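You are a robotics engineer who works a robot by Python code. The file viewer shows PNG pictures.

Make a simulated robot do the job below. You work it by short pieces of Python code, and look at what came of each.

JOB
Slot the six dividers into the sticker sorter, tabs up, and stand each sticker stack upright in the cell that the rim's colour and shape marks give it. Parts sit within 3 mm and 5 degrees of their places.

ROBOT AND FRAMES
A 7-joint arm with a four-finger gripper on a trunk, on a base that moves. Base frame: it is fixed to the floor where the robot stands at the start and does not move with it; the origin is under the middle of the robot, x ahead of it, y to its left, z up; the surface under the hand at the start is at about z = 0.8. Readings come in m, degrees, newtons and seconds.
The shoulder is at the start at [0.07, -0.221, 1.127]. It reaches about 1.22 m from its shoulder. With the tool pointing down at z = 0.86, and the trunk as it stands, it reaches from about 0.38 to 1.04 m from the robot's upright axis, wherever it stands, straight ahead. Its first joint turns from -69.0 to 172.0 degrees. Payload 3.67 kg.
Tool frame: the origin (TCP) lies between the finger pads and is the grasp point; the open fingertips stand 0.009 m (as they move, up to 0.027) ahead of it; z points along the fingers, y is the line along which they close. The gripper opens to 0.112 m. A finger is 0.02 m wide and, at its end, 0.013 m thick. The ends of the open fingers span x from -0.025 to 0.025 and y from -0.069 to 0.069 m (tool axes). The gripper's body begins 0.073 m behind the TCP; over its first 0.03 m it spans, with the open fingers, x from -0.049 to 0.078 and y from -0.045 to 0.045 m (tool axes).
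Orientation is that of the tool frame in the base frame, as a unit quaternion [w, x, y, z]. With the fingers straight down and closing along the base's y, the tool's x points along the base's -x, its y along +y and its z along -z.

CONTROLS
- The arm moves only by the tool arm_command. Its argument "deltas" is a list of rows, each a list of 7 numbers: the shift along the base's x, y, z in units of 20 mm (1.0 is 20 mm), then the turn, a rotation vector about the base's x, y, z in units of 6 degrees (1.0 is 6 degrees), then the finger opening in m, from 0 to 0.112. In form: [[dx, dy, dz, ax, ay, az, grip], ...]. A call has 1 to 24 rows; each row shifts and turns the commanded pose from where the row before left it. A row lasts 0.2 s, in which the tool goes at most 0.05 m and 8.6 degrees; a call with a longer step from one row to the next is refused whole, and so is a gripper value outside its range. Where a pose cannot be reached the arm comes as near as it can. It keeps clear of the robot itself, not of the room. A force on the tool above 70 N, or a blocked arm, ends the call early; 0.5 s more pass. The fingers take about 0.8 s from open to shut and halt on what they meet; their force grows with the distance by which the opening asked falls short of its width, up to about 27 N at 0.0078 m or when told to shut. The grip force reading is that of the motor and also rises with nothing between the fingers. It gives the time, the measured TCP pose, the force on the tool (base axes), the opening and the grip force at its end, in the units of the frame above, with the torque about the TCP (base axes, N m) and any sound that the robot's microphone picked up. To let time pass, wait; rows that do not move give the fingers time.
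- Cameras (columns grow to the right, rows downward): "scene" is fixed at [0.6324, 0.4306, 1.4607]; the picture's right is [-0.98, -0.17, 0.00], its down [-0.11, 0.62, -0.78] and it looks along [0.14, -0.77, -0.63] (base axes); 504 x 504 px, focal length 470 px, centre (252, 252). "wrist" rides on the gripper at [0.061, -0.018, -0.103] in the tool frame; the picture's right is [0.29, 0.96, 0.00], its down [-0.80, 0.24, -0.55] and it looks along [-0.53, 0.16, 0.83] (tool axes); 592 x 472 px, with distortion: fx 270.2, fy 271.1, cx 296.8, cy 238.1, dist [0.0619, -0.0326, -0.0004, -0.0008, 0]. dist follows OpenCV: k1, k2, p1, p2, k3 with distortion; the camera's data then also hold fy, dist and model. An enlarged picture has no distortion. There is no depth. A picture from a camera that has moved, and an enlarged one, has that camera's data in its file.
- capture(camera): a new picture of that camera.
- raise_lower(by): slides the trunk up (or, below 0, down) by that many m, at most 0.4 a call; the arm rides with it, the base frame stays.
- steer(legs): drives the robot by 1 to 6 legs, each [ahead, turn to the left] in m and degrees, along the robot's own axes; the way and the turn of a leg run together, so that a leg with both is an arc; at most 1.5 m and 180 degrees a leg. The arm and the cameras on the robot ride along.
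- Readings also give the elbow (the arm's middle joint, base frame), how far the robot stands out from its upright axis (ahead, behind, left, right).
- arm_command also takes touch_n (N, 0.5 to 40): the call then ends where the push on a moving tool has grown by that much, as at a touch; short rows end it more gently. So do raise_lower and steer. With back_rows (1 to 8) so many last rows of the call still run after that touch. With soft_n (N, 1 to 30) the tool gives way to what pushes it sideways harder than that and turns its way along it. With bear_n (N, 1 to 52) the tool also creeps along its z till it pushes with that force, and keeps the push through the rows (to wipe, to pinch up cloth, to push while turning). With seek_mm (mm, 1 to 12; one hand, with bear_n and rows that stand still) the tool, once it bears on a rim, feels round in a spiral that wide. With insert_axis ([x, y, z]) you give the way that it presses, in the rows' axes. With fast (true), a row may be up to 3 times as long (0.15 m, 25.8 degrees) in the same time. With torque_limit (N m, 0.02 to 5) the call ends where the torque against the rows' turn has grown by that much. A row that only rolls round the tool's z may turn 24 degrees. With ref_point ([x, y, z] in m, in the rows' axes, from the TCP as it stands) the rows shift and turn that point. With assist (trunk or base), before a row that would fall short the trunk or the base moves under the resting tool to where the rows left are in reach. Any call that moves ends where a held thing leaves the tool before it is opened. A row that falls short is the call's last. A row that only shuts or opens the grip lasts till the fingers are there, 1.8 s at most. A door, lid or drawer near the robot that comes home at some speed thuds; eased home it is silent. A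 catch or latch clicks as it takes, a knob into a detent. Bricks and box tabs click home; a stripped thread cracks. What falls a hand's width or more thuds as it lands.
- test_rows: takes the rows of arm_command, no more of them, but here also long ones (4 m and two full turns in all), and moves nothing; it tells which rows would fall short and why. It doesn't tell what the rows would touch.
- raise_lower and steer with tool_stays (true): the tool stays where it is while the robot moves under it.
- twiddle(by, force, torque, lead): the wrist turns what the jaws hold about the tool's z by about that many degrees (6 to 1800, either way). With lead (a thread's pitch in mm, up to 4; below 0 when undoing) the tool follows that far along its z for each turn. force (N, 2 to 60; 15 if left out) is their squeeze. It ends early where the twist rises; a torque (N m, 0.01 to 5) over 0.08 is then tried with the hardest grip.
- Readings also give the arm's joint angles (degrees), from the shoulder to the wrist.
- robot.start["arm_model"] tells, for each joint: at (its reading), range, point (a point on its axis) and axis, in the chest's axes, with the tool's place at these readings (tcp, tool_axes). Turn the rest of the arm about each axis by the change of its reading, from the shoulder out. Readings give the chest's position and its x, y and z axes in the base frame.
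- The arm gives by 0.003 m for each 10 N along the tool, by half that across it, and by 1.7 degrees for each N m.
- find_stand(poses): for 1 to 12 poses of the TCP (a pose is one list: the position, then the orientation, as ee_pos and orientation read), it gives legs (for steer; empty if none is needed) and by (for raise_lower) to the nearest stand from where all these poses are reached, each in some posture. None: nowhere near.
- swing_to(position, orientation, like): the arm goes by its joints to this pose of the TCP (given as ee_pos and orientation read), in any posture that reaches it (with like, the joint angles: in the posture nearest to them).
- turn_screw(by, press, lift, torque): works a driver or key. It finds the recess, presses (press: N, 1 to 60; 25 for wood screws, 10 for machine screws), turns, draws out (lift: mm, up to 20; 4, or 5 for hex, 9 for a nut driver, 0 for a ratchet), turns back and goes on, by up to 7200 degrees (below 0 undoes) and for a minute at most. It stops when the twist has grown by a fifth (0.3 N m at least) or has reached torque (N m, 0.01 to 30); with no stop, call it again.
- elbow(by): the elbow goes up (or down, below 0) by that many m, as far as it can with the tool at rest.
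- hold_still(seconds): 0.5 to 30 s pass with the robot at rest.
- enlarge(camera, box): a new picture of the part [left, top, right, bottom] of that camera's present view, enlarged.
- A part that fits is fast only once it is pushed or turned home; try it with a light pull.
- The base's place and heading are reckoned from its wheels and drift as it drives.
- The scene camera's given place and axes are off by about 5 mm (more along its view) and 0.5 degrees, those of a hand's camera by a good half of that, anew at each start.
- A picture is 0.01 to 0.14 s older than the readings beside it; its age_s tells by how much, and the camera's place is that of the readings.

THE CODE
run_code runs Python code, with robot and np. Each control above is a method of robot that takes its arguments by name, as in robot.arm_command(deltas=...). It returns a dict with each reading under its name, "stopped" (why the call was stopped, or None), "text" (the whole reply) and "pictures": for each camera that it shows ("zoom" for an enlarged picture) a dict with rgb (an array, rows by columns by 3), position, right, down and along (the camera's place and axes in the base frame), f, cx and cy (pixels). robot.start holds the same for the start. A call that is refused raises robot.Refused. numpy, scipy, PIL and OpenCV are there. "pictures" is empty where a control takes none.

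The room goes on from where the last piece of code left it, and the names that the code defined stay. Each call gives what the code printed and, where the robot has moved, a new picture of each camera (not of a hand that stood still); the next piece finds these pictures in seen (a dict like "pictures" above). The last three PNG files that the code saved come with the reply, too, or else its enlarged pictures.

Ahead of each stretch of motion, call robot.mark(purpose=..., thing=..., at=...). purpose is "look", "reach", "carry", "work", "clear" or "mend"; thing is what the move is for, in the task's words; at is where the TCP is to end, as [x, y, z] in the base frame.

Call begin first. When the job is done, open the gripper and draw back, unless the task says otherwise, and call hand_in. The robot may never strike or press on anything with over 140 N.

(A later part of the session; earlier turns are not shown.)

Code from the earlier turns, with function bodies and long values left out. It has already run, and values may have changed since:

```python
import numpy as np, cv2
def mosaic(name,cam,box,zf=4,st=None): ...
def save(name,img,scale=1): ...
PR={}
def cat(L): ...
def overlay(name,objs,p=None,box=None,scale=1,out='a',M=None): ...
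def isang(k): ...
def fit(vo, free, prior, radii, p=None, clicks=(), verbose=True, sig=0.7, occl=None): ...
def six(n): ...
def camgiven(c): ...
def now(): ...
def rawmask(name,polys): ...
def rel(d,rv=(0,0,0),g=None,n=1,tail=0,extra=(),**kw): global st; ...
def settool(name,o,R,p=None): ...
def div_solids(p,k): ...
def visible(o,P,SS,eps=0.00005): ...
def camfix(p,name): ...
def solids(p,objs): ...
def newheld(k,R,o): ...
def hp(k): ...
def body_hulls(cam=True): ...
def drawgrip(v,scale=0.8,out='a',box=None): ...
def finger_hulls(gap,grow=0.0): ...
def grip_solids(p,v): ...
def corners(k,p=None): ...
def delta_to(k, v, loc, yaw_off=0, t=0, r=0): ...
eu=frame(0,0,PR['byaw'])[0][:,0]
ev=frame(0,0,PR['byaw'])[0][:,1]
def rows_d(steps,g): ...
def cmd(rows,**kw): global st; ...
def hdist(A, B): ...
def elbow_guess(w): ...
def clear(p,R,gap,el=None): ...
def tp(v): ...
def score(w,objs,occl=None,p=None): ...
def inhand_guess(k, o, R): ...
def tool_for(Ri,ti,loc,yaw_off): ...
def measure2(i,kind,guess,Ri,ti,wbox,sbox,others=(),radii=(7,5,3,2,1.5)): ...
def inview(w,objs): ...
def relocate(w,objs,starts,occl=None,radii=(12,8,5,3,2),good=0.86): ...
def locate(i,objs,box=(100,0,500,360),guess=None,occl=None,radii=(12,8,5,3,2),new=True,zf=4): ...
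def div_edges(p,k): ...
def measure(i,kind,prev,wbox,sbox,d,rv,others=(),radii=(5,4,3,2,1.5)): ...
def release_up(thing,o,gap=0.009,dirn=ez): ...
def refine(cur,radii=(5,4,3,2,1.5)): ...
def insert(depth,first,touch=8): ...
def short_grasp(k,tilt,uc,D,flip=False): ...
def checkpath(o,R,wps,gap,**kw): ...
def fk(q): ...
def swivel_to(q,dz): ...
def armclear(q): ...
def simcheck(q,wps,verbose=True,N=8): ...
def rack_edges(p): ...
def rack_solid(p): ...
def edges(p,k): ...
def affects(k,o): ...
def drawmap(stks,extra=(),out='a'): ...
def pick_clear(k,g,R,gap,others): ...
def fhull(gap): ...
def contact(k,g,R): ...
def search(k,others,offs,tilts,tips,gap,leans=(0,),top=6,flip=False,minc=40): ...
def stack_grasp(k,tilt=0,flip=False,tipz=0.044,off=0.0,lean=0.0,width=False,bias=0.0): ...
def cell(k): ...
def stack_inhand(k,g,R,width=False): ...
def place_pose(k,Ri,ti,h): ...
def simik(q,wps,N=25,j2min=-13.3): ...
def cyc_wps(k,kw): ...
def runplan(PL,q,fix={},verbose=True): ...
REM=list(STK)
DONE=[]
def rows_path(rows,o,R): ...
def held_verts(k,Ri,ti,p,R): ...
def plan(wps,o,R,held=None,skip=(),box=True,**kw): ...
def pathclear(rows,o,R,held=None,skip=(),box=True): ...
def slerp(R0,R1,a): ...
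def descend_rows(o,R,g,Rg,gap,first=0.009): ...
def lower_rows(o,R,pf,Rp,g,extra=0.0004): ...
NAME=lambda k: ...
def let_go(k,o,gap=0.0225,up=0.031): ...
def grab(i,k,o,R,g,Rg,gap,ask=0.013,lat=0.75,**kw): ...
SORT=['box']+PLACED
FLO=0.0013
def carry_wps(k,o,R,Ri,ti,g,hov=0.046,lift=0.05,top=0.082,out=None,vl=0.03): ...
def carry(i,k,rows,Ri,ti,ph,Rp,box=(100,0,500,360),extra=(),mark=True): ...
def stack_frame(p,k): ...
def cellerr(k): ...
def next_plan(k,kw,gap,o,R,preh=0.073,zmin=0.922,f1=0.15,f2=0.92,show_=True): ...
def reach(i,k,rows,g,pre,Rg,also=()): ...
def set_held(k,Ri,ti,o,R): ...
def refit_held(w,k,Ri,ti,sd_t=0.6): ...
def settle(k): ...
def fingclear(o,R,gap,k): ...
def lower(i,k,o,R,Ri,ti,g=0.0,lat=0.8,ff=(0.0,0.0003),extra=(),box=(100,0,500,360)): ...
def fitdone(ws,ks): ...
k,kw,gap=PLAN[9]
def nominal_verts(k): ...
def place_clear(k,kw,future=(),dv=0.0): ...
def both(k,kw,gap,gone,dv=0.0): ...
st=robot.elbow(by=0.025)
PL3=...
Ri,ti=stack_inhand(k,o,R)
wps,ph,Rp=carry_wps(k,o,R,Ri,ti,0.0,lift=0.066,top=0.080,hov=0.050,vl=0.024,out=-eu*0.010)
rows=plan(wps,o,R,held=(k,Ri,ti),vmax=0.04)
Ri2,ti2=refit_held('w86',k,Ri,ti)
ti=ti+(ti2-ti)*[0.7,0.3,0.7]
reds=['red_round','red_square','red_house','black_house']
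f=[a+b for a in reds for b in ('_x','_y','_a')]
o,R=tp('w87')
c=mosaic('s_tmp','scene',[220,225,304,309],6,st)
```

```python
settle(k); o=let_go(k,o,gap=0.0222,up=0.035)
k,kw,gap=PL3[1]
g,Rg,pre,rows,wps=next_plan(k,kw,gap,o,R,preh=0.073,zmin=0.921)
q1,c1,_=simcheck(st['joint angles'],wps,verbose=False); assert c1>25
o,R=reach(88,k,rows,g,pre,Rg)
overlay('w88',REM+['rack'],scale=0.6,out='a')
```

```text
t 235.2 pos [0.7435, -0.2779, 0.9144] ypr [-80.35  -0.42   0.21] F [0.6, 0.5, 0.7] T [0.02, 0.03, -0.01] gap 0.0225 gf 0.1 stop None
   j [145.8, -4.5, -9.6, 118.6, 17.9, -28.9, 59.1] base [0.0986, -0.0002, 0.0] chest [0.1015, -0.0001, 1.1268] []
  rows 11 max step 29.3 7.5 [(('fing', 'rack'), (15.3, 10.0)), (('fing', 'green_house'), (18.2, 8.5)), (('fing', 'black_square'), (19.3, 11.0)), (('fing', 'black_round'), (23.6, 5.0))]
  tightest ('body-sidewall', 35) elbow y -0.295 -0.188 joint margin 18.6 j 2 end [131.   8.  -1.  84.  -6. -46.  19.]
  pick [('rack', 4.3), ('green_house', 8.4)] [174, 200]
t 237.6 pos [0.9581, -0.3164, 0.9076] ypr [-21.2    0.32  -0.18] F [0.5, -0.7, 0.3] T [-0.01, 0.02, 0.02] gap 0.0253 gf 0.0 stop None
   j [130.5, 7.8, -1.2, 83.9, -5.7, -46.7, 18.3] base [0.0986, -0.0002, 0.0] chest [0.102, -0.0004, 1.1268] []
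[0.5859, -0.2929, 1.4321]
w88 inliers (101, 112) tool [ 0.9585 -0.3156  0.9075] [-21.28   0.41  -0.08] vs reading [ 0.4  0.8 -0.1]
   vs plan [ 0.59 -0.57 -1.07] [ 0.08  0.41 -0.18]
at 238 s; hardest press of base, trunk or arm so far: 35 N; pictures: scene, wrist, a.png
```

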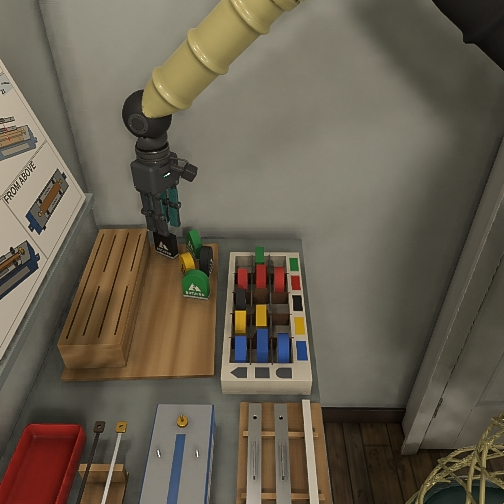

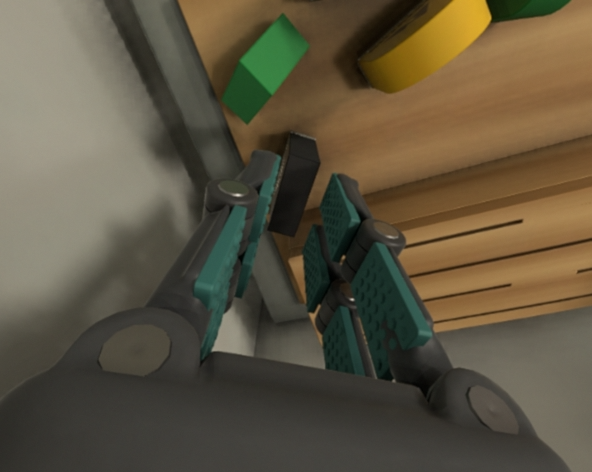

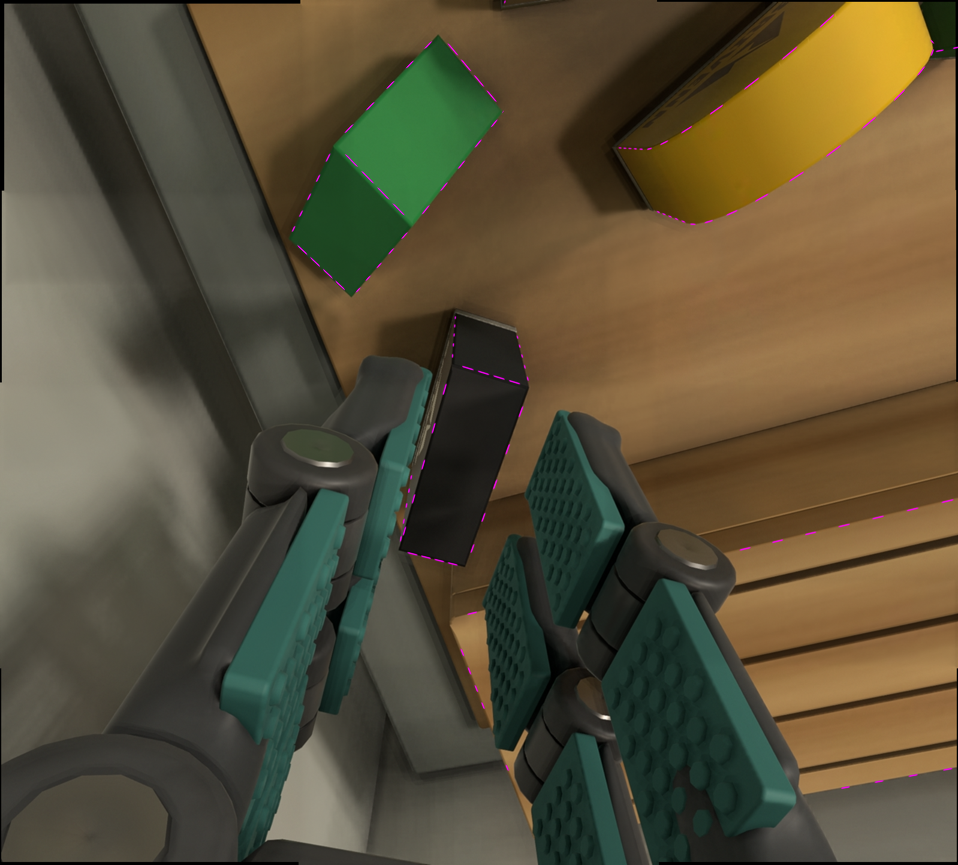

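```python
o,R=grab(89,k,o,R,g,Rg,gap,ask=0.0)
Ri,ti=stack_inhand(k,o,R); print(ti*1000)
set_held(k,Ri,ti,o,R)
overlay('w89',REM+['rack'],scale=0.5,out='a')
wps,ph,Rp=carry_wps(k,o,R,Ri,ti,0.0,lift=0.064,top=0.081,hov=0.058,vl=0.024,out=-eu*0.003+ev*0.008)
rows=plan(wps,o,R,held=(k,Ri,ti),vmax=0.04); print(np.array(rows).round(2))
```

```text
t 239.6 pos [0.9588, -0.3179, 0.8789] ypr [-21.09  -0.2    0.15] F [-0.4, -0.3, 0.5] T [-0.01, 0.02, -0.01] gap 0.0178 gf 27.0 stop None
   j [128.4, 8.0, -1.1, 84.0, -5.7, -44.0, 18.1] base [0.0986, -0.0002, 0.0] chest [0.1018, -0.0003, 1.1268] []
w89 inliers (57, 65) tool [ 0.9594 -0.3163  0.878 ] [-21.13  -0.08   0.29] vs reading [ 0.6  1.6 -0.9]
   vs plan [ 1.48 -1.18 -0.58] [ 0.24 -0.18 -0.03]
[-0.7959  0.4    67.6288]
  rows 15 max step 34.1 7.6 [(('fing', 'rack'), (5.4, 0.5)), (('held', 'red_square'), (5.6, 15.0)), (('held', 'yellow_square'), (6.0, 14.0)), (('held', 'rack'), (11.8, 0.5))]
  tightest ('body-sidewall', 37) elbow y -0.293 -0.108 joint margin 10.3 j 2 end [150. -12.  -2. 121.  23. -31.  65.]
[[-0.04  0.06  0.56  0.   -0.    0.    0.  ]
 [-0.07  0.13  1.12  0.    0.    0.    0.  ]
 [-0.07  0.13  1.12  0.    0.    0.    0.  ]
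 [-0.3   0.22  1.09 -0.    0.   -0.24  0.  ]
 [-1.3   0.78  0.16 -0.    0.   -1.14  0.  ]
 [-1.46  0.88 -0.   -0.    0.01 -1.27  0.  ]
 [-1.46  0.88 -0.   -0.    0.01 -1.27  0.  ]
 [-1.46  0.88 -0.   -0.    0.01 -1.27  0.  ]
 [-1.46  0.88 -0.   -0.    0.01 -1.27  0.  ]
 [-1.46  0.88 -0.   -0.    0.01 -1.27  0.  ]
 [-1.46  0.88 -0.   -0.    0.01 -1.27  0.  ]
 [-0.93  0.56 -0.27 -0.    0.   -0.77  0.  ]
 [-0.17  0.1  -0.6  -0.    0.   -0.12  0.  ]
 [ 0.    0.   -0.33  0.    0.    0.    0.  ]
 [ 0.    0.    0.    0.    0.    0.    0.  ]]
at 240 s; hardest press of base, trunk or arm so far: 35 N; pictures: scene, wrist, a.png
```

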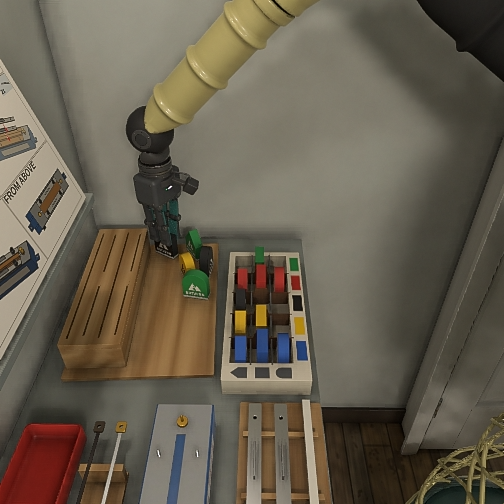

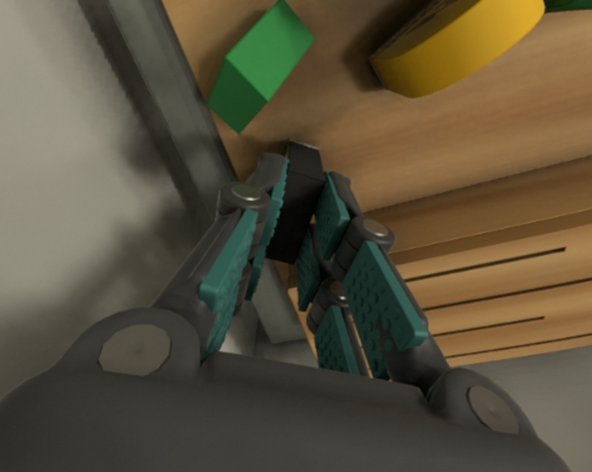

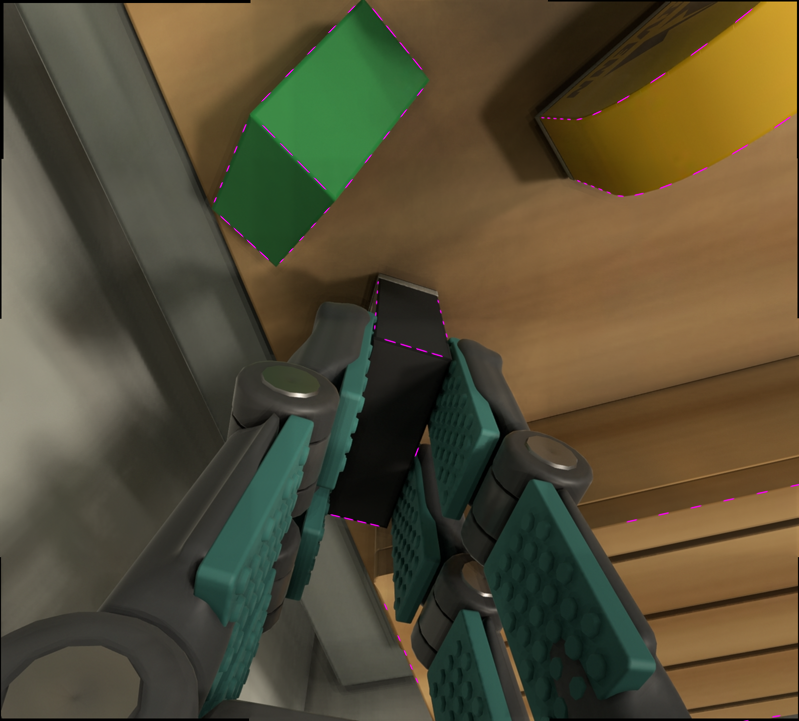

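```python
o,R=carry(90,k,rows,Ri,ti,ph,Rp)
Ri2,ti2=refit_held('w90',k,Ri,ti)
overlay('w90',SORT+DONE+[k],scale=0.6,out='a')
```

```text
t 242.9 pos [0.7226, -0.1715, 0.9357] ypr [-80.43  -0.38  -0.28] F [0.4, -0.4, -0.4] T [0.01, -0.01, -0.01] gap 0.0178 gf 26.9 stop None
   j [150.5, -12.9, -1.7, 121.3, 23.1, -31.2, 65.2] base [0.0986, -0.0002, 0.0] chest [0.1017, -0.0004, 1.1269] []
[0.4514, -0.1089, 1.5467]
w90 inliers (319, 415) tool [ 0.7229 -0.1696  0.9353] [-80.48  -0.39  -0.3 ] vs reading [ 0.3  1.9 -0.4]
   vs plan [-3.3   1.59  0.6 ] [-0.36  0.25  0.04]
   stack vs cell [-3.35  1.74 58.61]
   in-hand change mm [-0.1   0.12 -0.23] deg [-0.18 -0.21  0.01] (17, 18)
at 243 s; hardest press of base, trunk or arm so far: 35 N; pictures: scene, wrist, a.png
```

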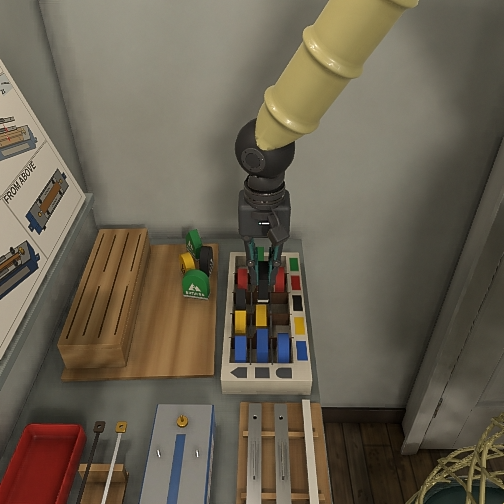

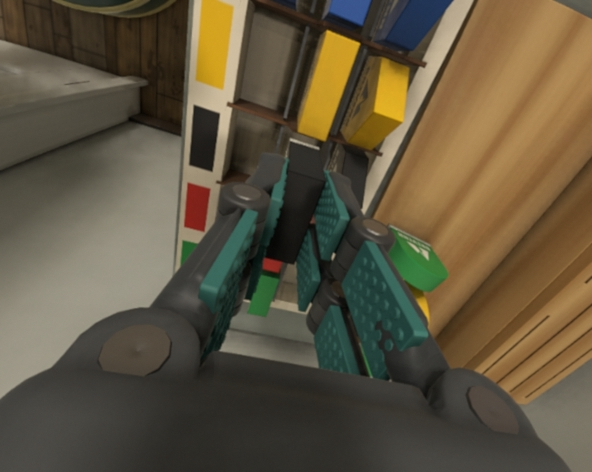

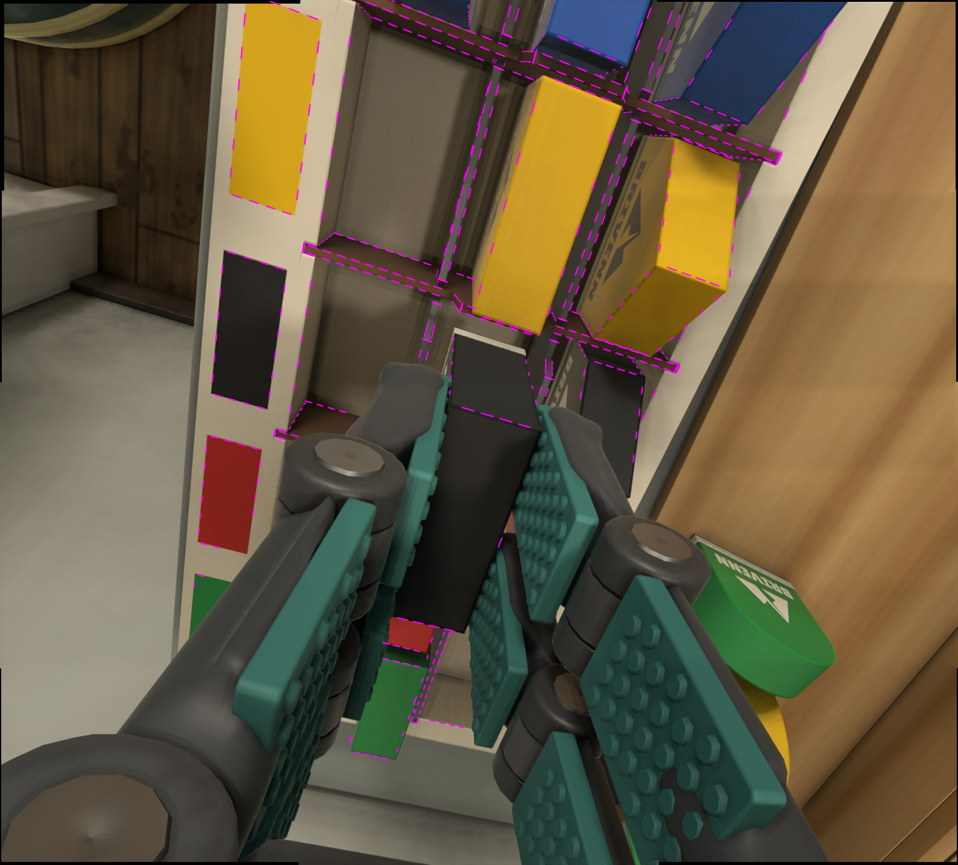

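```python
ti=ti+(ti2-ti)*[0.7,0.3,0.7]
o,R=lower(91,k,o,R,Ri,ti,ff=(0.0,-0.0001),lat=0.75,extra=['yellow_square','yellow_house'])
overlay('w91',SORT+DONE+[k],scale=0.5,out='a')
```

```text
t 246.1 pos [0.727, -0.1722, 0.8784] ypr [-80.34   0.3    0.35] F [0.1, -0.7, -1.3] T [0.0, 0.02, -0.01] gap 0.0178 gf 27.0 stop stopped in row 6: the force on the tool changed by as much as was asked; the commanded pose now lies on the row's line, as far along as the tool got
   j [144.5, -11.1, -1.1, 121.0, 24.2, -24.7, 63.8] base [0.0986, -0.0002, 0.0] chest [0.1018, -0.0001, 1.1268] []
w91 inliers (278, 404) tool [ 0.7269 -0.1713  0.8783] [-80.44   0.2    0.22] vs reading [-0.1  0.9 -0.1]
   vs plan [ 0.71 -0.25  0.42] [ 0.32 -0.17  0.09]
   stack vs cell (array([ 0.92, -0.03,  0.42]), np.float64(0.09)) [(2.5, 'black_house'), (4.8, 'yellow_square'), (6.1, 'red_square')]
at 246 s; hardest press of base, trunk or arm so far: 35 N; pictures: scene, wrist, a.png
```

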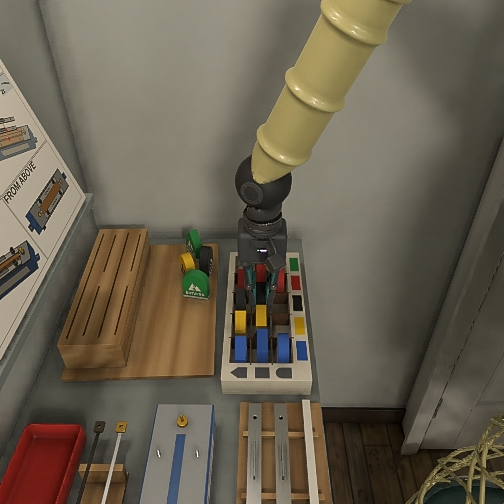

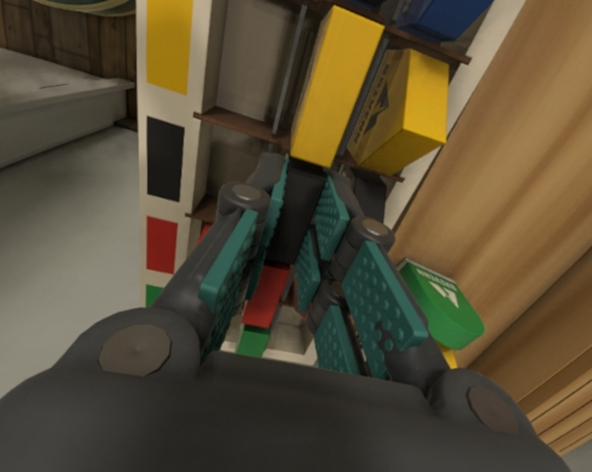

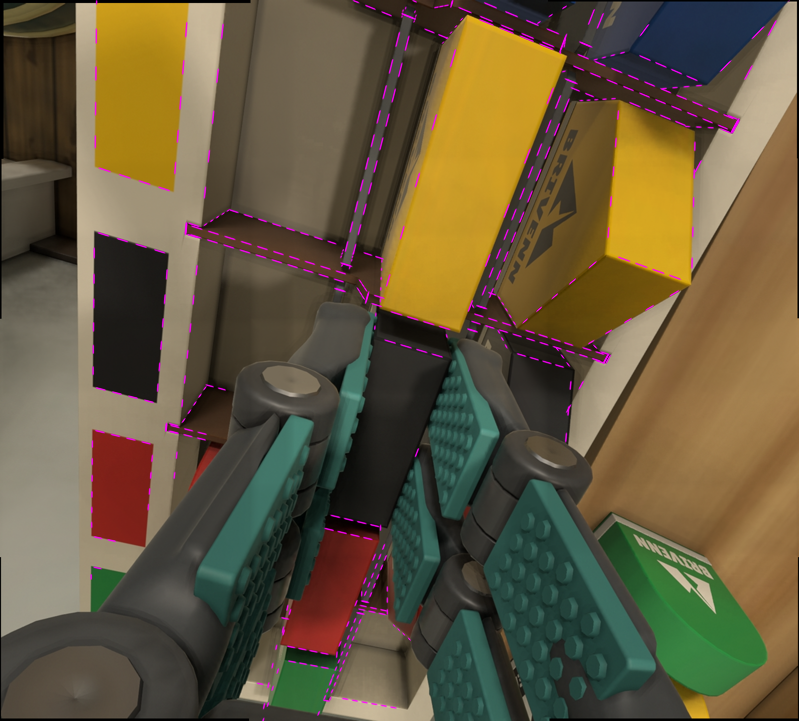

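```python
settle(k); o=let_go(k,o,gap=0.022,up=0.036)
k,kw,gap=PL3[2]
g,Rg,pre,rows,wps=next_plan(k,kw,gap,o,R,preh=0.075,zmin=0.921)
q1,c1,_=simcheck(st['joint angles'],wps,verbose=False); assert c1>25
o,R=reach(92,k,rows,g,pre,Rg,also=SORT)
overlay('w92',REM+['rack']+SORT+DONE,scale=0.6,out='a')
```

```text
t 247.8 pos [0.7268, -0.1726, 0.9134] ypr [-80.34   0.13   0.34] F [-0.3, -0.3, -1.0] T [0.02, 0.02, -0.02] gap 0.0213 gf 0.0 stop None
   j [148.1, -11.9, -1.5, 121.1, 23.7, -28.4, 64.3] base [0.0986, -0.0002, 0.0] chest [0.1018, -0.0001, 1.1268] []
  rows 9 max step 38.5 5.8 [(('fing', 'green_house'), (12.9, 9.0)), (('fing', 'black_house'), (15.7, 0.5)), (('fing', 'red_house'), (19.8, 3.0)), (('fing', 'black_round'), (23.3, 4.5))]
  tightest ('body-sidewall', 38) elbow y -0.262 -0.117 joint margin 11.4 j 2 end [135.   4.  -8.  94.   4. -41.  37.]
  pick [('yellow_round', 18.7), ('black_round', 19.0), ('rack', 63.3)] [97, 97]
t 250.1 pos [0.9004, -0.3254, 0.9116] ypr [-48.31  -0.21   0.09] F [0.6, 0.0, -0.2] T [0.0, 0.0, 0.03] gap 0.0282 gf 0.0 stop None
   j [135.3, 3.7, -7.8, 94.1, 4.4, -41.1, 36.7] base [0.0986, -0.0002, 0.0] chest [0.1017, -0.0002, 1.1269] []
[0.5603, -0.2614, 1.4714]
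w92 inliers (114, 132) tool [ 0.8999 -0.3258  0.911 ] [-48.15  -0.08   0.07] vs reading [-0.5 -0.4 -0.6]
   vs plan [0.87 0.01 0.42] [-0.01 -0.11  0.15]
at 250 s; hardest press of base, trunk or arm so far: 35 N; pictures: scene, wrist, a.png
```

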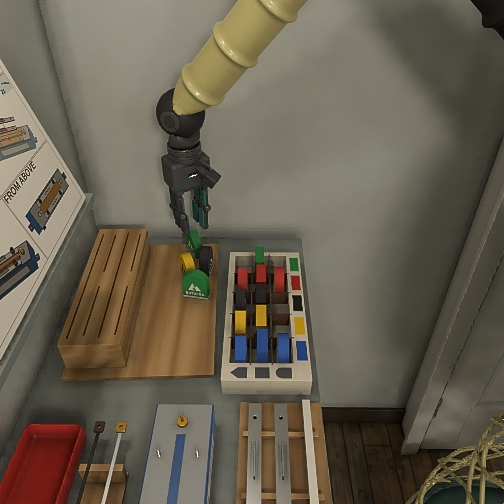

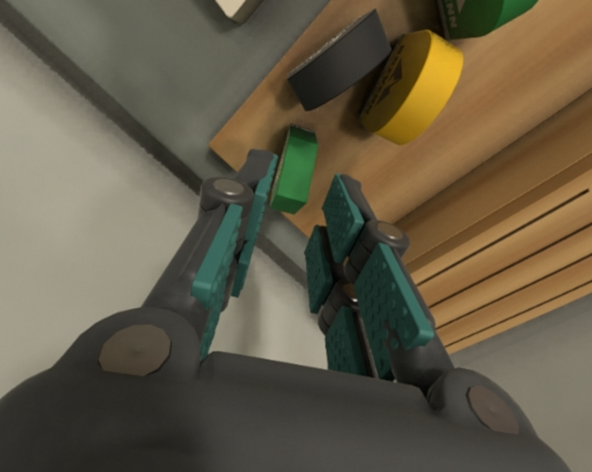

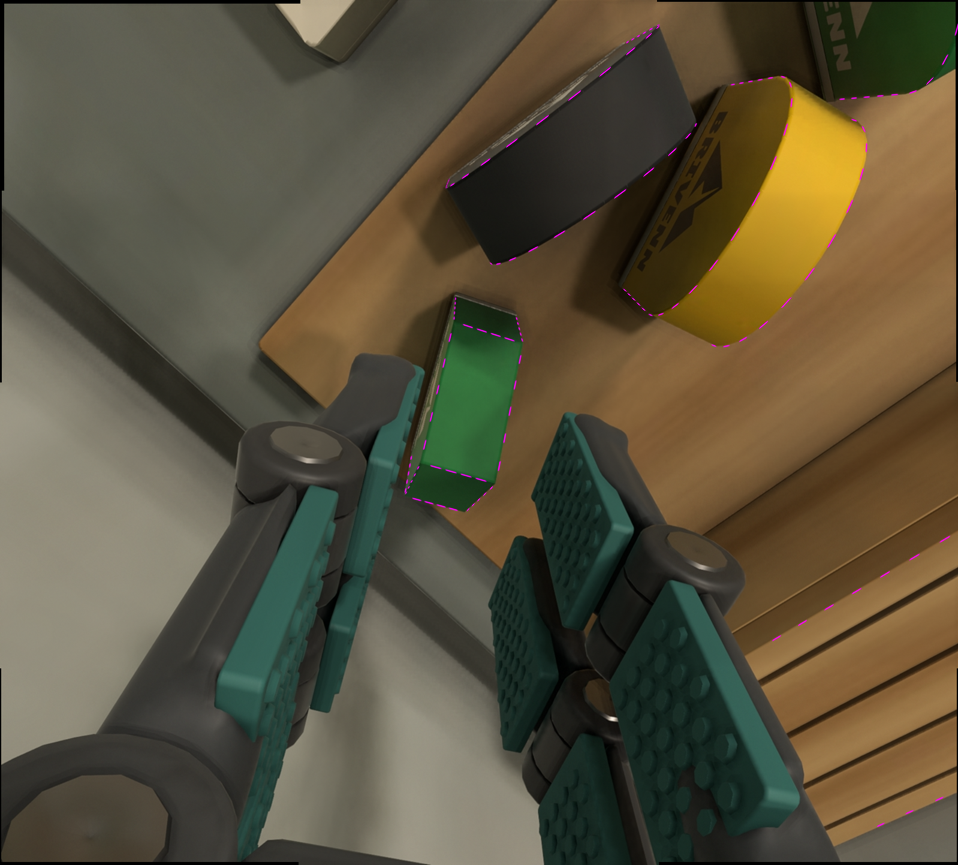

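```python
o,R=grab(93,k,o,R,g,Rg,gap,ask=0.0)
Ri,ti=stack_inhand(k,o,R); print(ti*1000)
set_held(k,Ri,ti,o,R)
overlay('w93',REM+['rack'],scale=0.5,out='a')
wps,ph,Rp=carry_wps(k,o,R,Ri,ti,0.0,lift=0.062,top=0.077,hov=0.046,vl=0.024)
rows=plan(wps,o,R,held=(k,Ri,ti),vmax=0.04); print(np.array(rows).round(2))
```

```text
t 252.4 pos [0.8962, -0.3263, 0.8765] ypr [-48.31  -0.1    0.05] F [-0.5, -0.2, 0.2] T [-0.01, -0.02, -0.01] gap 0.018 gf 27.0 stop None
   j [132.7, 3.9, -7.5, 94.4, 4.7, -38.3, 36.6] base [0.0986, -0.0002, 0.0] chest [0.1019, -0.0003, 1.1268] []
w93 inliers (55, 70) tool [ 0.8983 -0.3242  0.8762] [-48.37   0.02   0.07] vs reading [ 2.1  2.1 -0.3]
   vs plan [-0.72  1.63 -1.39] [ 0.06 -0.04 -0.08]
[-1.4199  0.4    65.8077]
  rows 12 max step 27.4 7.5 [(('held', 'red_house'), (10.9, 11.0)), (('held', 'tabS'), (14.1, 12.0)), (('held', 'black_round'), (15.5, 2.0)), (('held', 'sorter'), (16.0, 12.0))]
  tightest ('body-sidewall', 40) elbow y -0.26 -0.176 joint margin 17.3 j 2 end [144.  -5. -10. 113.  19. -33.  59.]
[[ 0.    0.    0.56  0.    0.    0.    0.  ]
 [ 0.    0.    1.12  0.    0.    0.    0.  ]
 [ 0.    0.    1.12  0.    0.    0.    0.  ]
 [-0.37  0.15  1.05 -0.    0.   -0.16  0.  ]
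 [-1.26  0.52  0.   -0.    0.   -1.25  0.  ]
 [-1.27  0.53 -0.   -0.    0.   -1.26  0.  ]
 [-1.27  0.53 -0.   -0.    0.   -1.26  0.  ]
 [-1.27  0.53 -0.   -0.    0.   -1.26  0.  ]
 [-0.48  0.2  -0.53 -0.    0.   -0.18  0.  ]
 [ 0.    0.   -0.74  0.    0.    0.    0.  ]
 [ 0.    0.   -0.33  0.    0.    0.    0.  ]
 [ 0.    0.    0.    0.    0.    0.    0.  ]]
at 252 s; hardest press of base, trunk or arm so far: 35 N; pictures: scene, wrist, a.png
```

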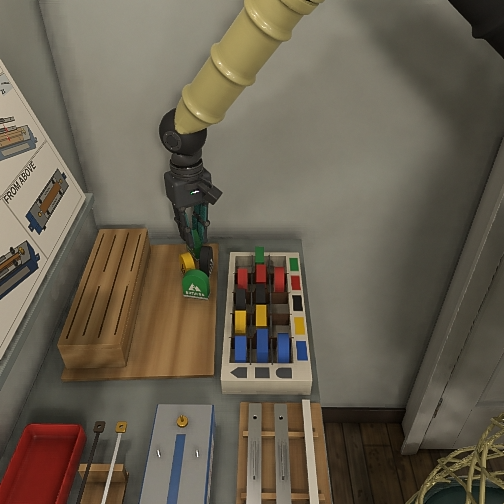

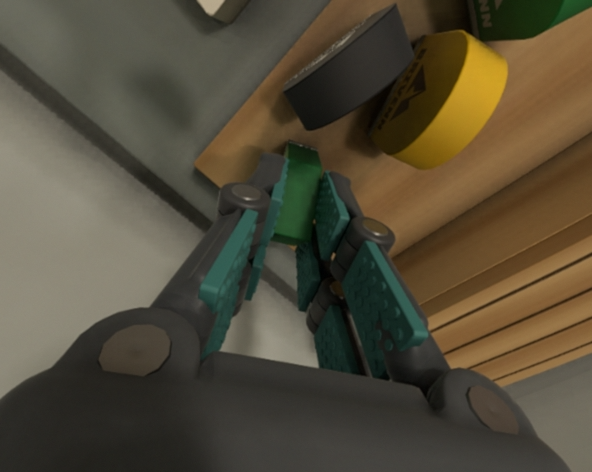

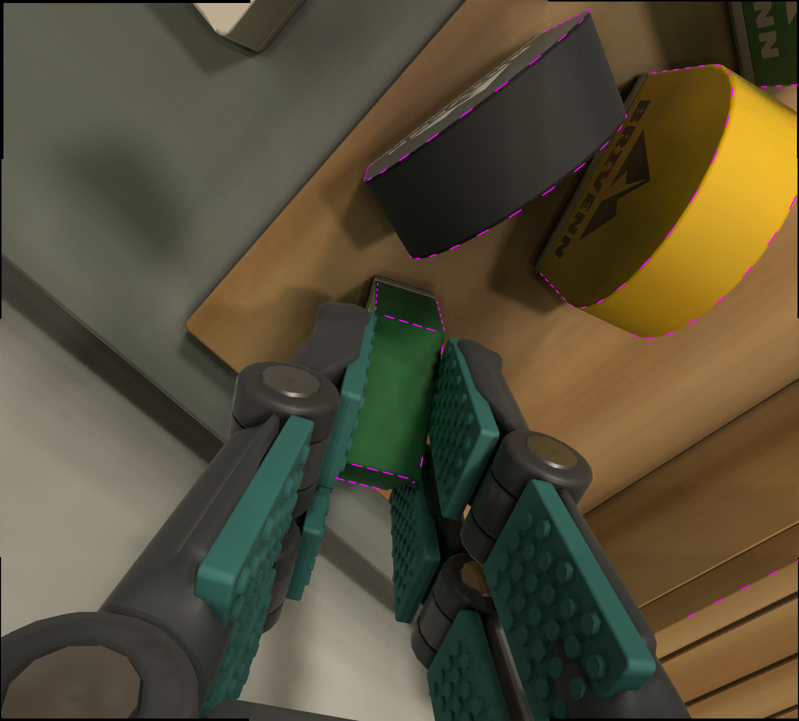

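```python
o,R=carry(94,k,rows,Ri,ti,ph,Rp,extra=['red_square','red_house','red_round'])
Ri2,ti2=refit_held('w94',k,Ri,ti)
fitdone(['w94'],['green_square'])
overlay('w94',SORT+DONE+[k],scale=0.6,out='a')
```

```text
t 255.1 pos [0.7798, -0.2791, 0.9212] ypr [-80.67   0.17  -0.15] F [0.3, 0.0, -0.4] T [0.03, -0.02, 0.0] gap 0.018 gf 26.5 stop None
   j [144.0, -5.3, -10.5, 113.3, 19.3, -33.4, 58.7] base [0.0986, -0.0002, 0.0] chest [0.102, -0.0003, 1.1269] []
[0.5049, -0.1791, 1.5288]
w94 inliers (224, 351) tool [ 0.7799 -0.2772  0.9207] [-80.7    0.06  -0.2 ] vs reading [ 0.1  1.9 -0.5]
   vs plan [-0.13 -2.   -0.19] [ 0.    0.2  -0.18]
   stack vs cell [-0.69 -1.92 45.81]
   in-hand change mm [ 0.33 -0.2  -0.62] deg [-0.08  0.07 -0.17] (19, 25)
w94 13 med 0.64 in1 0.77 | 
green_square (array([ 1.3 , -0.08, -0.01]), np.float64(-0.05)) 0.07 0.05
at 255 s; hardest press of base, trunk or arm so far: 35 N; pictures: scene, wrist, a.png
```

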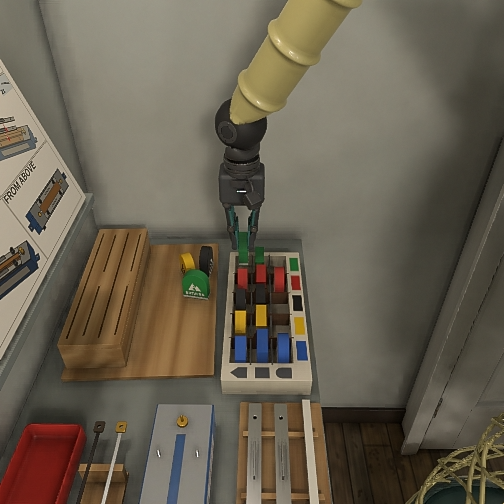

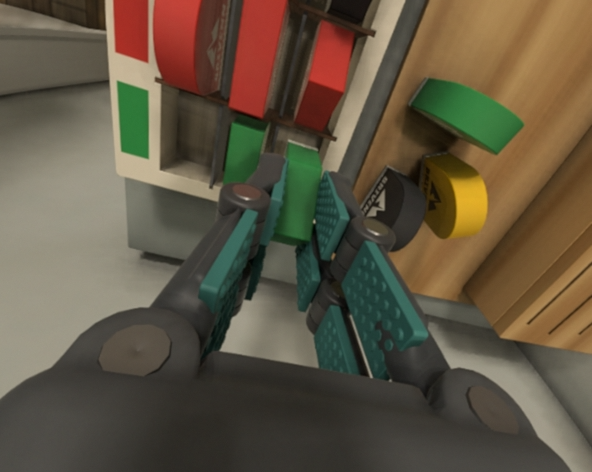

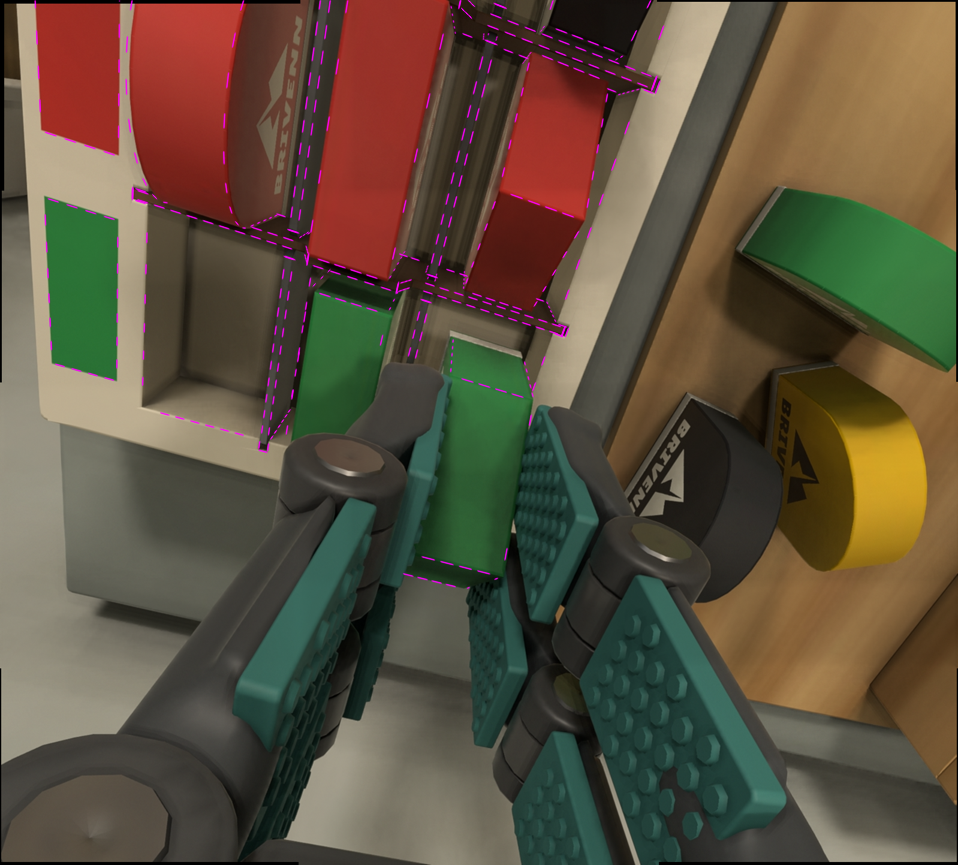

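```python
ti=ti+(ti2-ti)*[0.7,0.5,0.7]
o,R=lower(95,k,o,R,Ri,ti,ff=(0.0002,0.0002),lat=0.85,extra=['red_square','red_house','red_round'])
overlay('w95',SORT+DONE+[k],scale=0.5,out='a')
```

```text
t 257.8 pos [0.7796, -0.2747, 0.8764] ypr [-80.67   0.17  -0.15] F [0.5, 1.2, 1.0] T [-0.03, -0.03, 0.01] gap 0.018 gf 26.9 stop stopped in row 6: the force on the tool changed by as much as was asked; the commanded pose now lies on the row's line, as far along as the tool got
   j [139.9, -4.5, -9.5, 113.3, 20.2, -29.1, 58.3] base [0.0986, -0.0002, 0.0] chest [0.1016, -0.0001, 1.1268] []
w95 inliers (134, 286) tool [ 0.7797 -0.2733  0.876 ] [-80.63   0.1   -0.23] vs reading [ 0.1  1.4 -0.4]
   vs plan [-0.55  2.09  0.23] [ 0.04  0.24 -0.1 ]
   stack vs cell (array([-0.46,  2.24,  0.23]), np.float64(-0.1)) [(1.2, 'green_square'), (3.8, 'red_square'), (7.2, 'red_house')]
at 258 s; hardest press of base, trunk or arm so far: 35 N; pictures: scene, wrist, a.png
```

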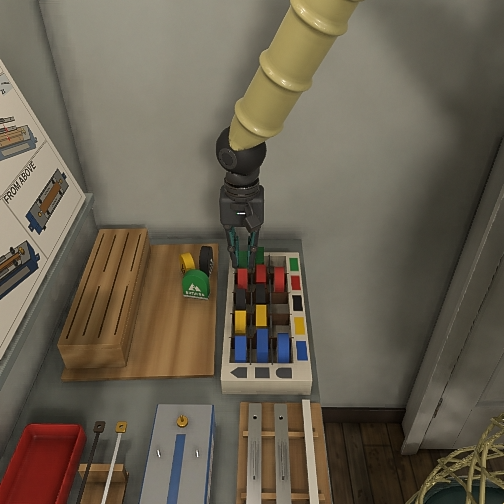

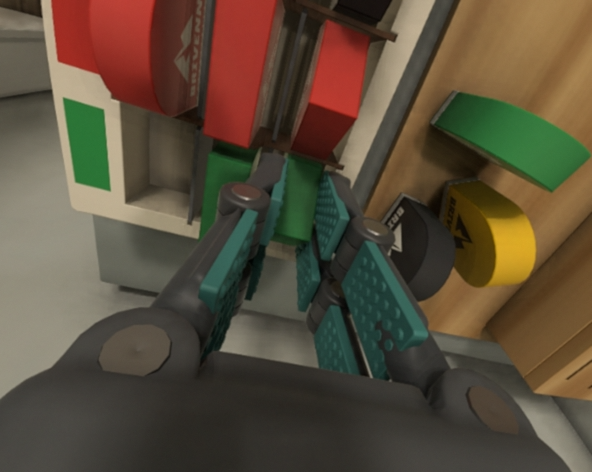

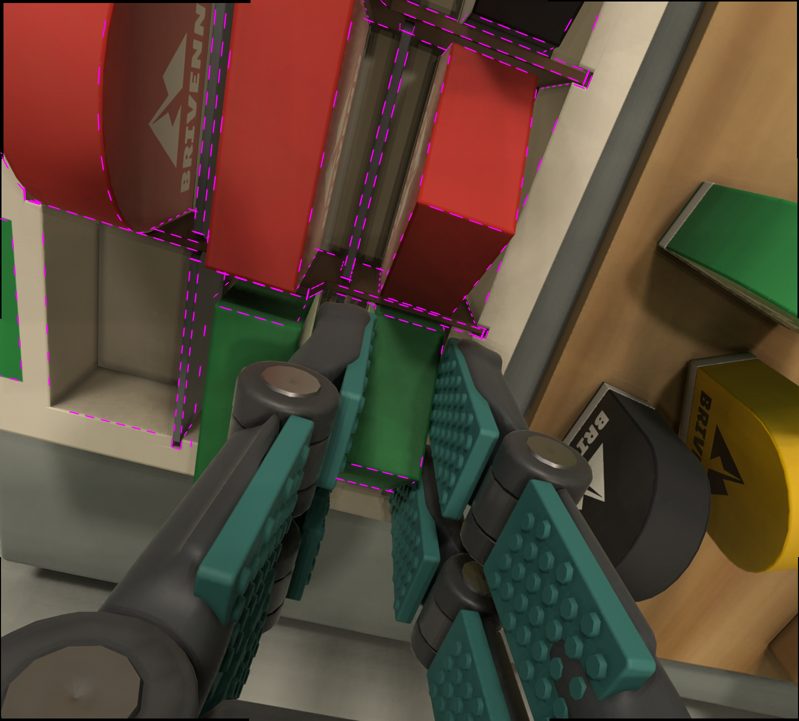

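```python
cmd(rows_d([-ev*0.0013+eu*0.0003],0.0)+[[0,0,0,0,0,0,0.0]],touch_n=5)
o,R=locate(96,SORT+['red_square','red_house','red_round'],occl=SORT+DONE+[k],guess=(o-ev*0.0013,R)); set_held(k,Ri,ti,o,R); print(cellerr(k),fingclear(o,R,0.0215,k))
overlay('w96',SORT+DONE+[k],box=(200,250,1200,1100),scale=0.8,out='a')
```

```text
t 258.4 pos [0.7804, -0.2758, 0.8775] ypr [-80.67   0.17  -0.15] F [-0.2, 0.7, 0.2] T [0.04, 0.01, 0.0] gap 0.018 gf 26.7 stop None
   j [139.9, -4.4, -9.5, 113.2, 20.1, -29.1, 58.2] base [0.0986, -0.0002, 0.0] chest [0.1017, -0.0003, 1.1268] []
w96 inliers (145, 275) tool [ 0.7799 -0.2745  0.8759] [-80.66   0.1   -0.21] vs reading [-0.5  1.3 -1.6]
   vs plan [-0.01  0.06 -0.11] [ 0.   -0.02 -0.03]
(array([-0.44,  1.01,  0.11]), np.float64(-0.13)) [(1.7, 'green_square'), (5.1, 'red_square'), (7.9, 'red_house')]
at 258 s; hardest press of base, trunk or arm so far: 35 N; pictures: scene, wrist, a.png
```

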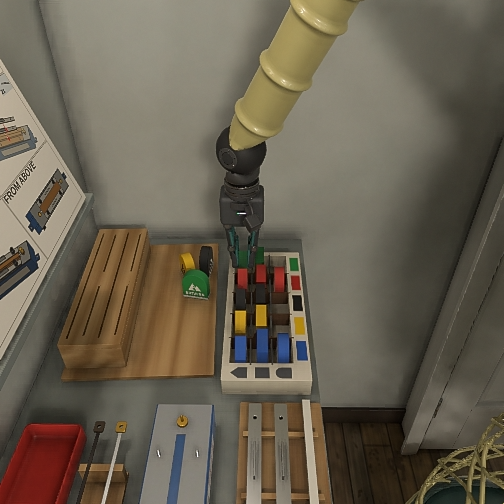

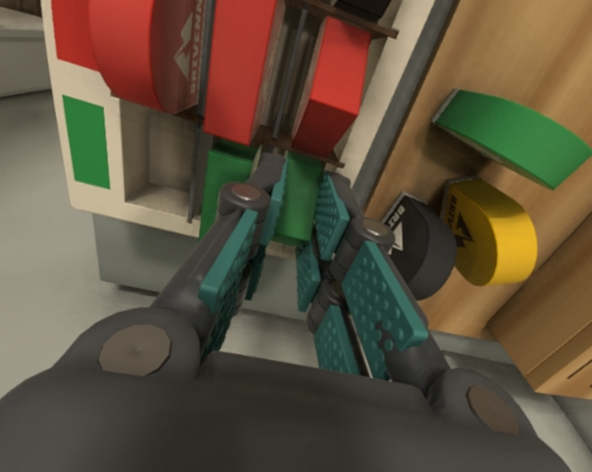

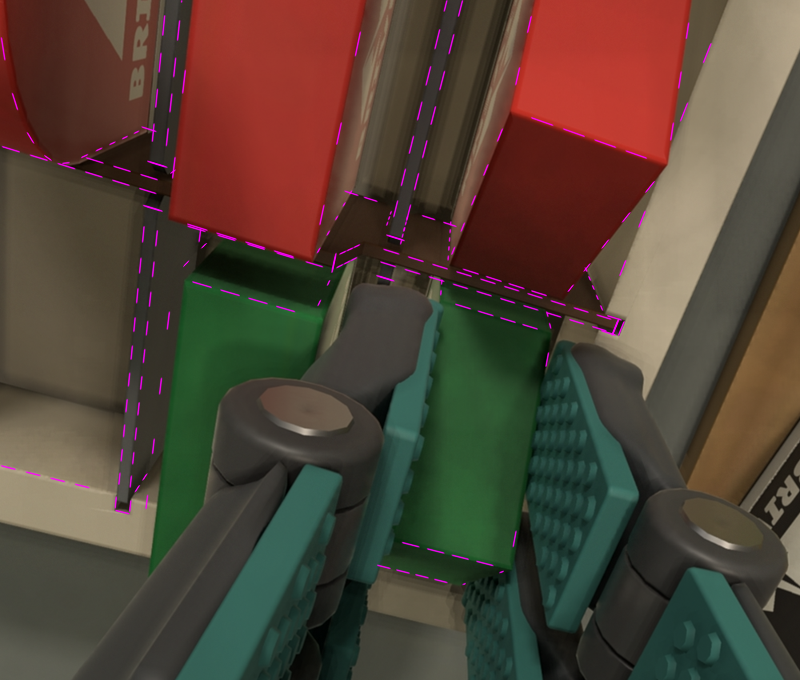

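```python
settle(k); o=let_go(k,o,gap=0.0215,up=0.037)
k='black_round'; kw=dict(off=-0.0075,tipz=0.046,bias=-0.0012); gap=0.0246
g,Rg,pre,rows,wps=next_plan(k,kw,gap,o,R,preh=0.072,zmin=0.917)
q1,c1,_=simcheck(st['joint angles'],wps,verbose=False); assert c1>25
o,R=reach(97,k,rows,g,pre,Rg,also=SORT)
overlay('w97',REM+['rack']+SORT+DONE,scale=0.6,out='a')
```

```text
t 260.1 pos [0.781, -0.2774, 0.9122] ypr [-80.67   0.17  -0.15] F [-0.4, 0.7, 0.0] T [-0.03, 0.04, 0.0] gap 0.0211 gf 0.0 stop None
   j [143.2, -5.2, -10.3, 113.2, 19.7, -32.6, 58.6] base [0.0986, -0.0002, 0.0] chest [0.1019, -0.0002, 1.1268] []
  rows 5 max step 32.9 3.3 [(('fing', 'black_round'), (12.2, 5.0)), (('fing', 'yellow_round'), (13.6, 5.0)), (('fing', 'green_house'), (15.4, 0.5)), (('fing', 'green_square'), (27.0, 0.5))]
  tightest ('ball-sidewall', 91) elbow y -0.18 -0.168 joint margin 16.3 j 2 end [137.  -7. -13. 102.  22. -39.  65.]
  pick [('yellow_round', 3.3), ('green_round', 45.9), ('rack', 99.6)] [217, 53]
t 261.5 pos [0.8589, -0.2835, 0.9077] ypr [-87.73  -0.16  -0.  ] F [0.0, -0.3, 0.1] T [-0.01, 0.02, -0.02] gap 0.0245 gf 0.0 stop None
   j [137.0, -6.8, -12.8, 101.5, 22.0, -38.8, 65.3] base [0.0986, -0.0002, 0.0] chest [0.1019, -0.0003, 1.1268] []
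[0.5517, -0.1721, 1.4824]
w97 inliers (121, 178) tool [ 0.8591 -0.2816  0.9081] [-87.74  -0.09   0.05] vs reading [0.2 1.9 0.4]
   vs plan [ 1.7  -0.01  0.48] [-0.09 -0.06  0.15]
at 261 s; hardest press of base, trunk or arm so far: 35 N; pictures: scene, wrist, a.png
```

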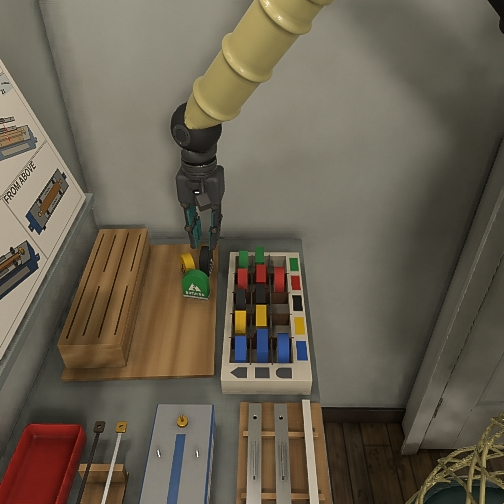

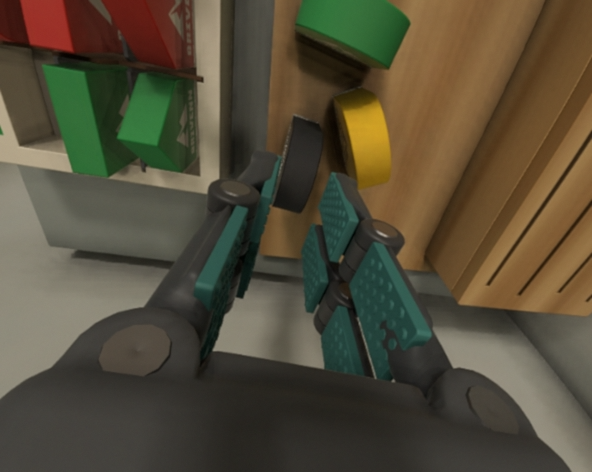

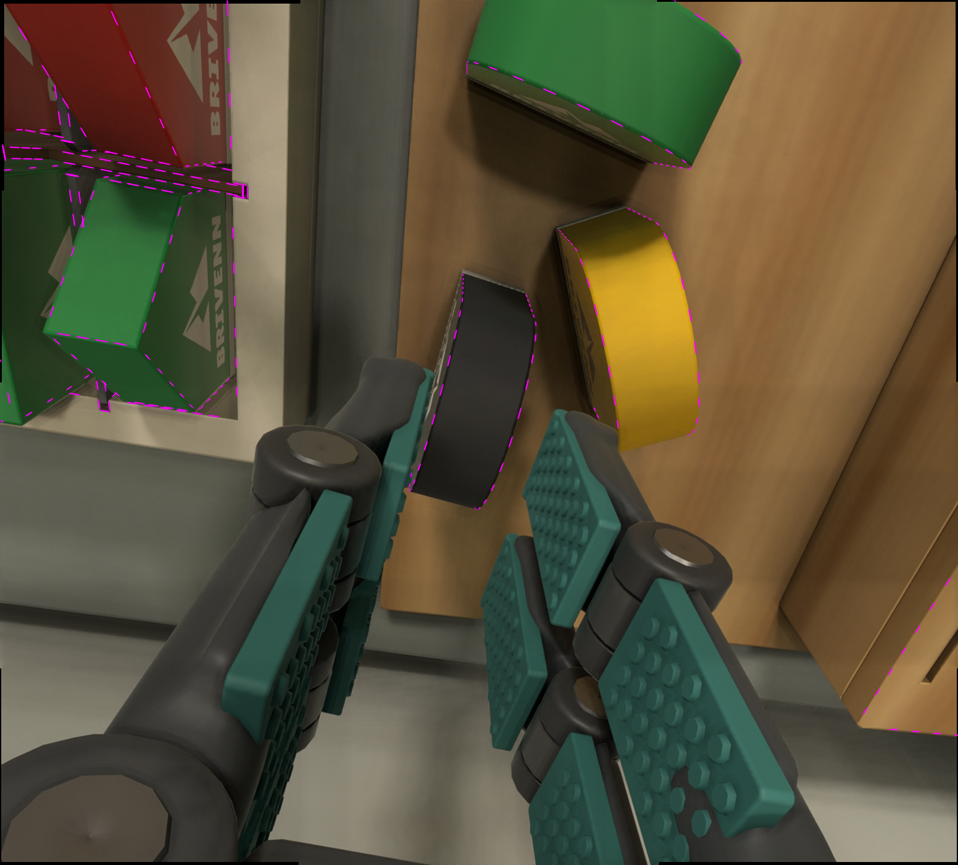

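```python
o,R=grab(98,k,o,R,g+[0,-0.0005,0],Rg,gap,ask=0.0,lat=0.65,also=SORT+['green_house','red_house'])
Ri,ti=stack_inhand(k,o,R); print(ti*1000)
set_held(k,Ri,ti,o,R)
overlay('w98',REM+['rack']+SORT+DONE,scale=0.5,out='a')
wps,ph,Rp=carry_wps(k,o,R,Ri,ti,0.0,lift=0.060,top=0.081,hov=0.052,vl=0.024,out=-eu*0.006)
rows=plan(wps,o,R,held=(k,Ri,ti),vmax=0.04); print(np.array(rows).round(2))
pf,_=place_pose(k,Ri,ti,FLO); print(fingclear(pf,Rp,0.018,k),fingclear(pf,Rp,0.022,k))
```

```text
t 263.4 pos [0.856, -0.2844, 0.8807] ypr [-88.06   0.16  -0.16] F [-0.6, 0.3, 1.5] T [0.01, 0.03, 0.0] gap 0.0184 gf 26.7 stop None
   j [134.9, -6.1, -12.4, 101.6, 22.5, -36.7, 65.0] base [0.0986, -0.0002, 0.0] chest [0.1018, -0.0003, 1.1268] []
w98 inliers (100, 163) tool [ 0.8569 -0.2821  0.8808] [-87.97   0.25  -0.16] vs reading [0.9 2.3 0.1]
   vs plan [-0.49 -0.04 -0.85] [ 0.25  0.17 -0.08]
[ 8.013   0.4    70.3814]
  rows 12 max step 39.4 1.6 [(('fing', 'yellow_round'), (7.3, 0.5)), (('held', 'red_round'), (10.5, 12.0)), (('held', 'tabL'), (13.6, 11.0)), (('held', 'yellow_round'), (14.1, 0.5))]
  tightest ('ball-sidewall', 90) elbow y -0.172 -0.117 joint margin 11.2 j 2 end [152. -11.  -2. 126.  25. -28.  62.]
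[[-0.06 -0.01  0.59  0.    0.    0.    0.  ]
 [-0.12 -0.02  1.18  0.    0.    0.    0.  ]
 [-0.12 -0.02  1.18  0.    0.    0.    0.  ]
 [-0.41  0.24  1.11  0.   -0.    0.05  0.  ]
 [-1.68  1.03 -0.    0.   -0.01  0.27  0.  ]
 [-1.68  1.03 -0.    0.   -0.01  0.27  0.  ]
 [-1.68  1.03 -0.    0.   -0.01  0.27  0.  ]
 [-1.68  1.03 -0.    0.   -0.01  0.27  0.  ]
 [-0.78  0.46 -0.41  0.   -0.    0.1   0.  ]
 [-0.04  0.02 -0.75  0.   -0.    0.    0.  ]
 [ 0.    0.   -0.34  0.    0.    0.    0.  ]
 [ 0.    0.    0.    0.    0.    0.    0.  ]]
[(2.4, 'red_round'), (5.1, 'red_square'), (5.8, 'black_square')] [(3.1, 'red_round'), (3.1, 'red_square'), (3.8, 'black_square')]
at 263 s; hardest press of base, trunk or arm so far: 35 N; pictures: scene, wrist, a.png
```

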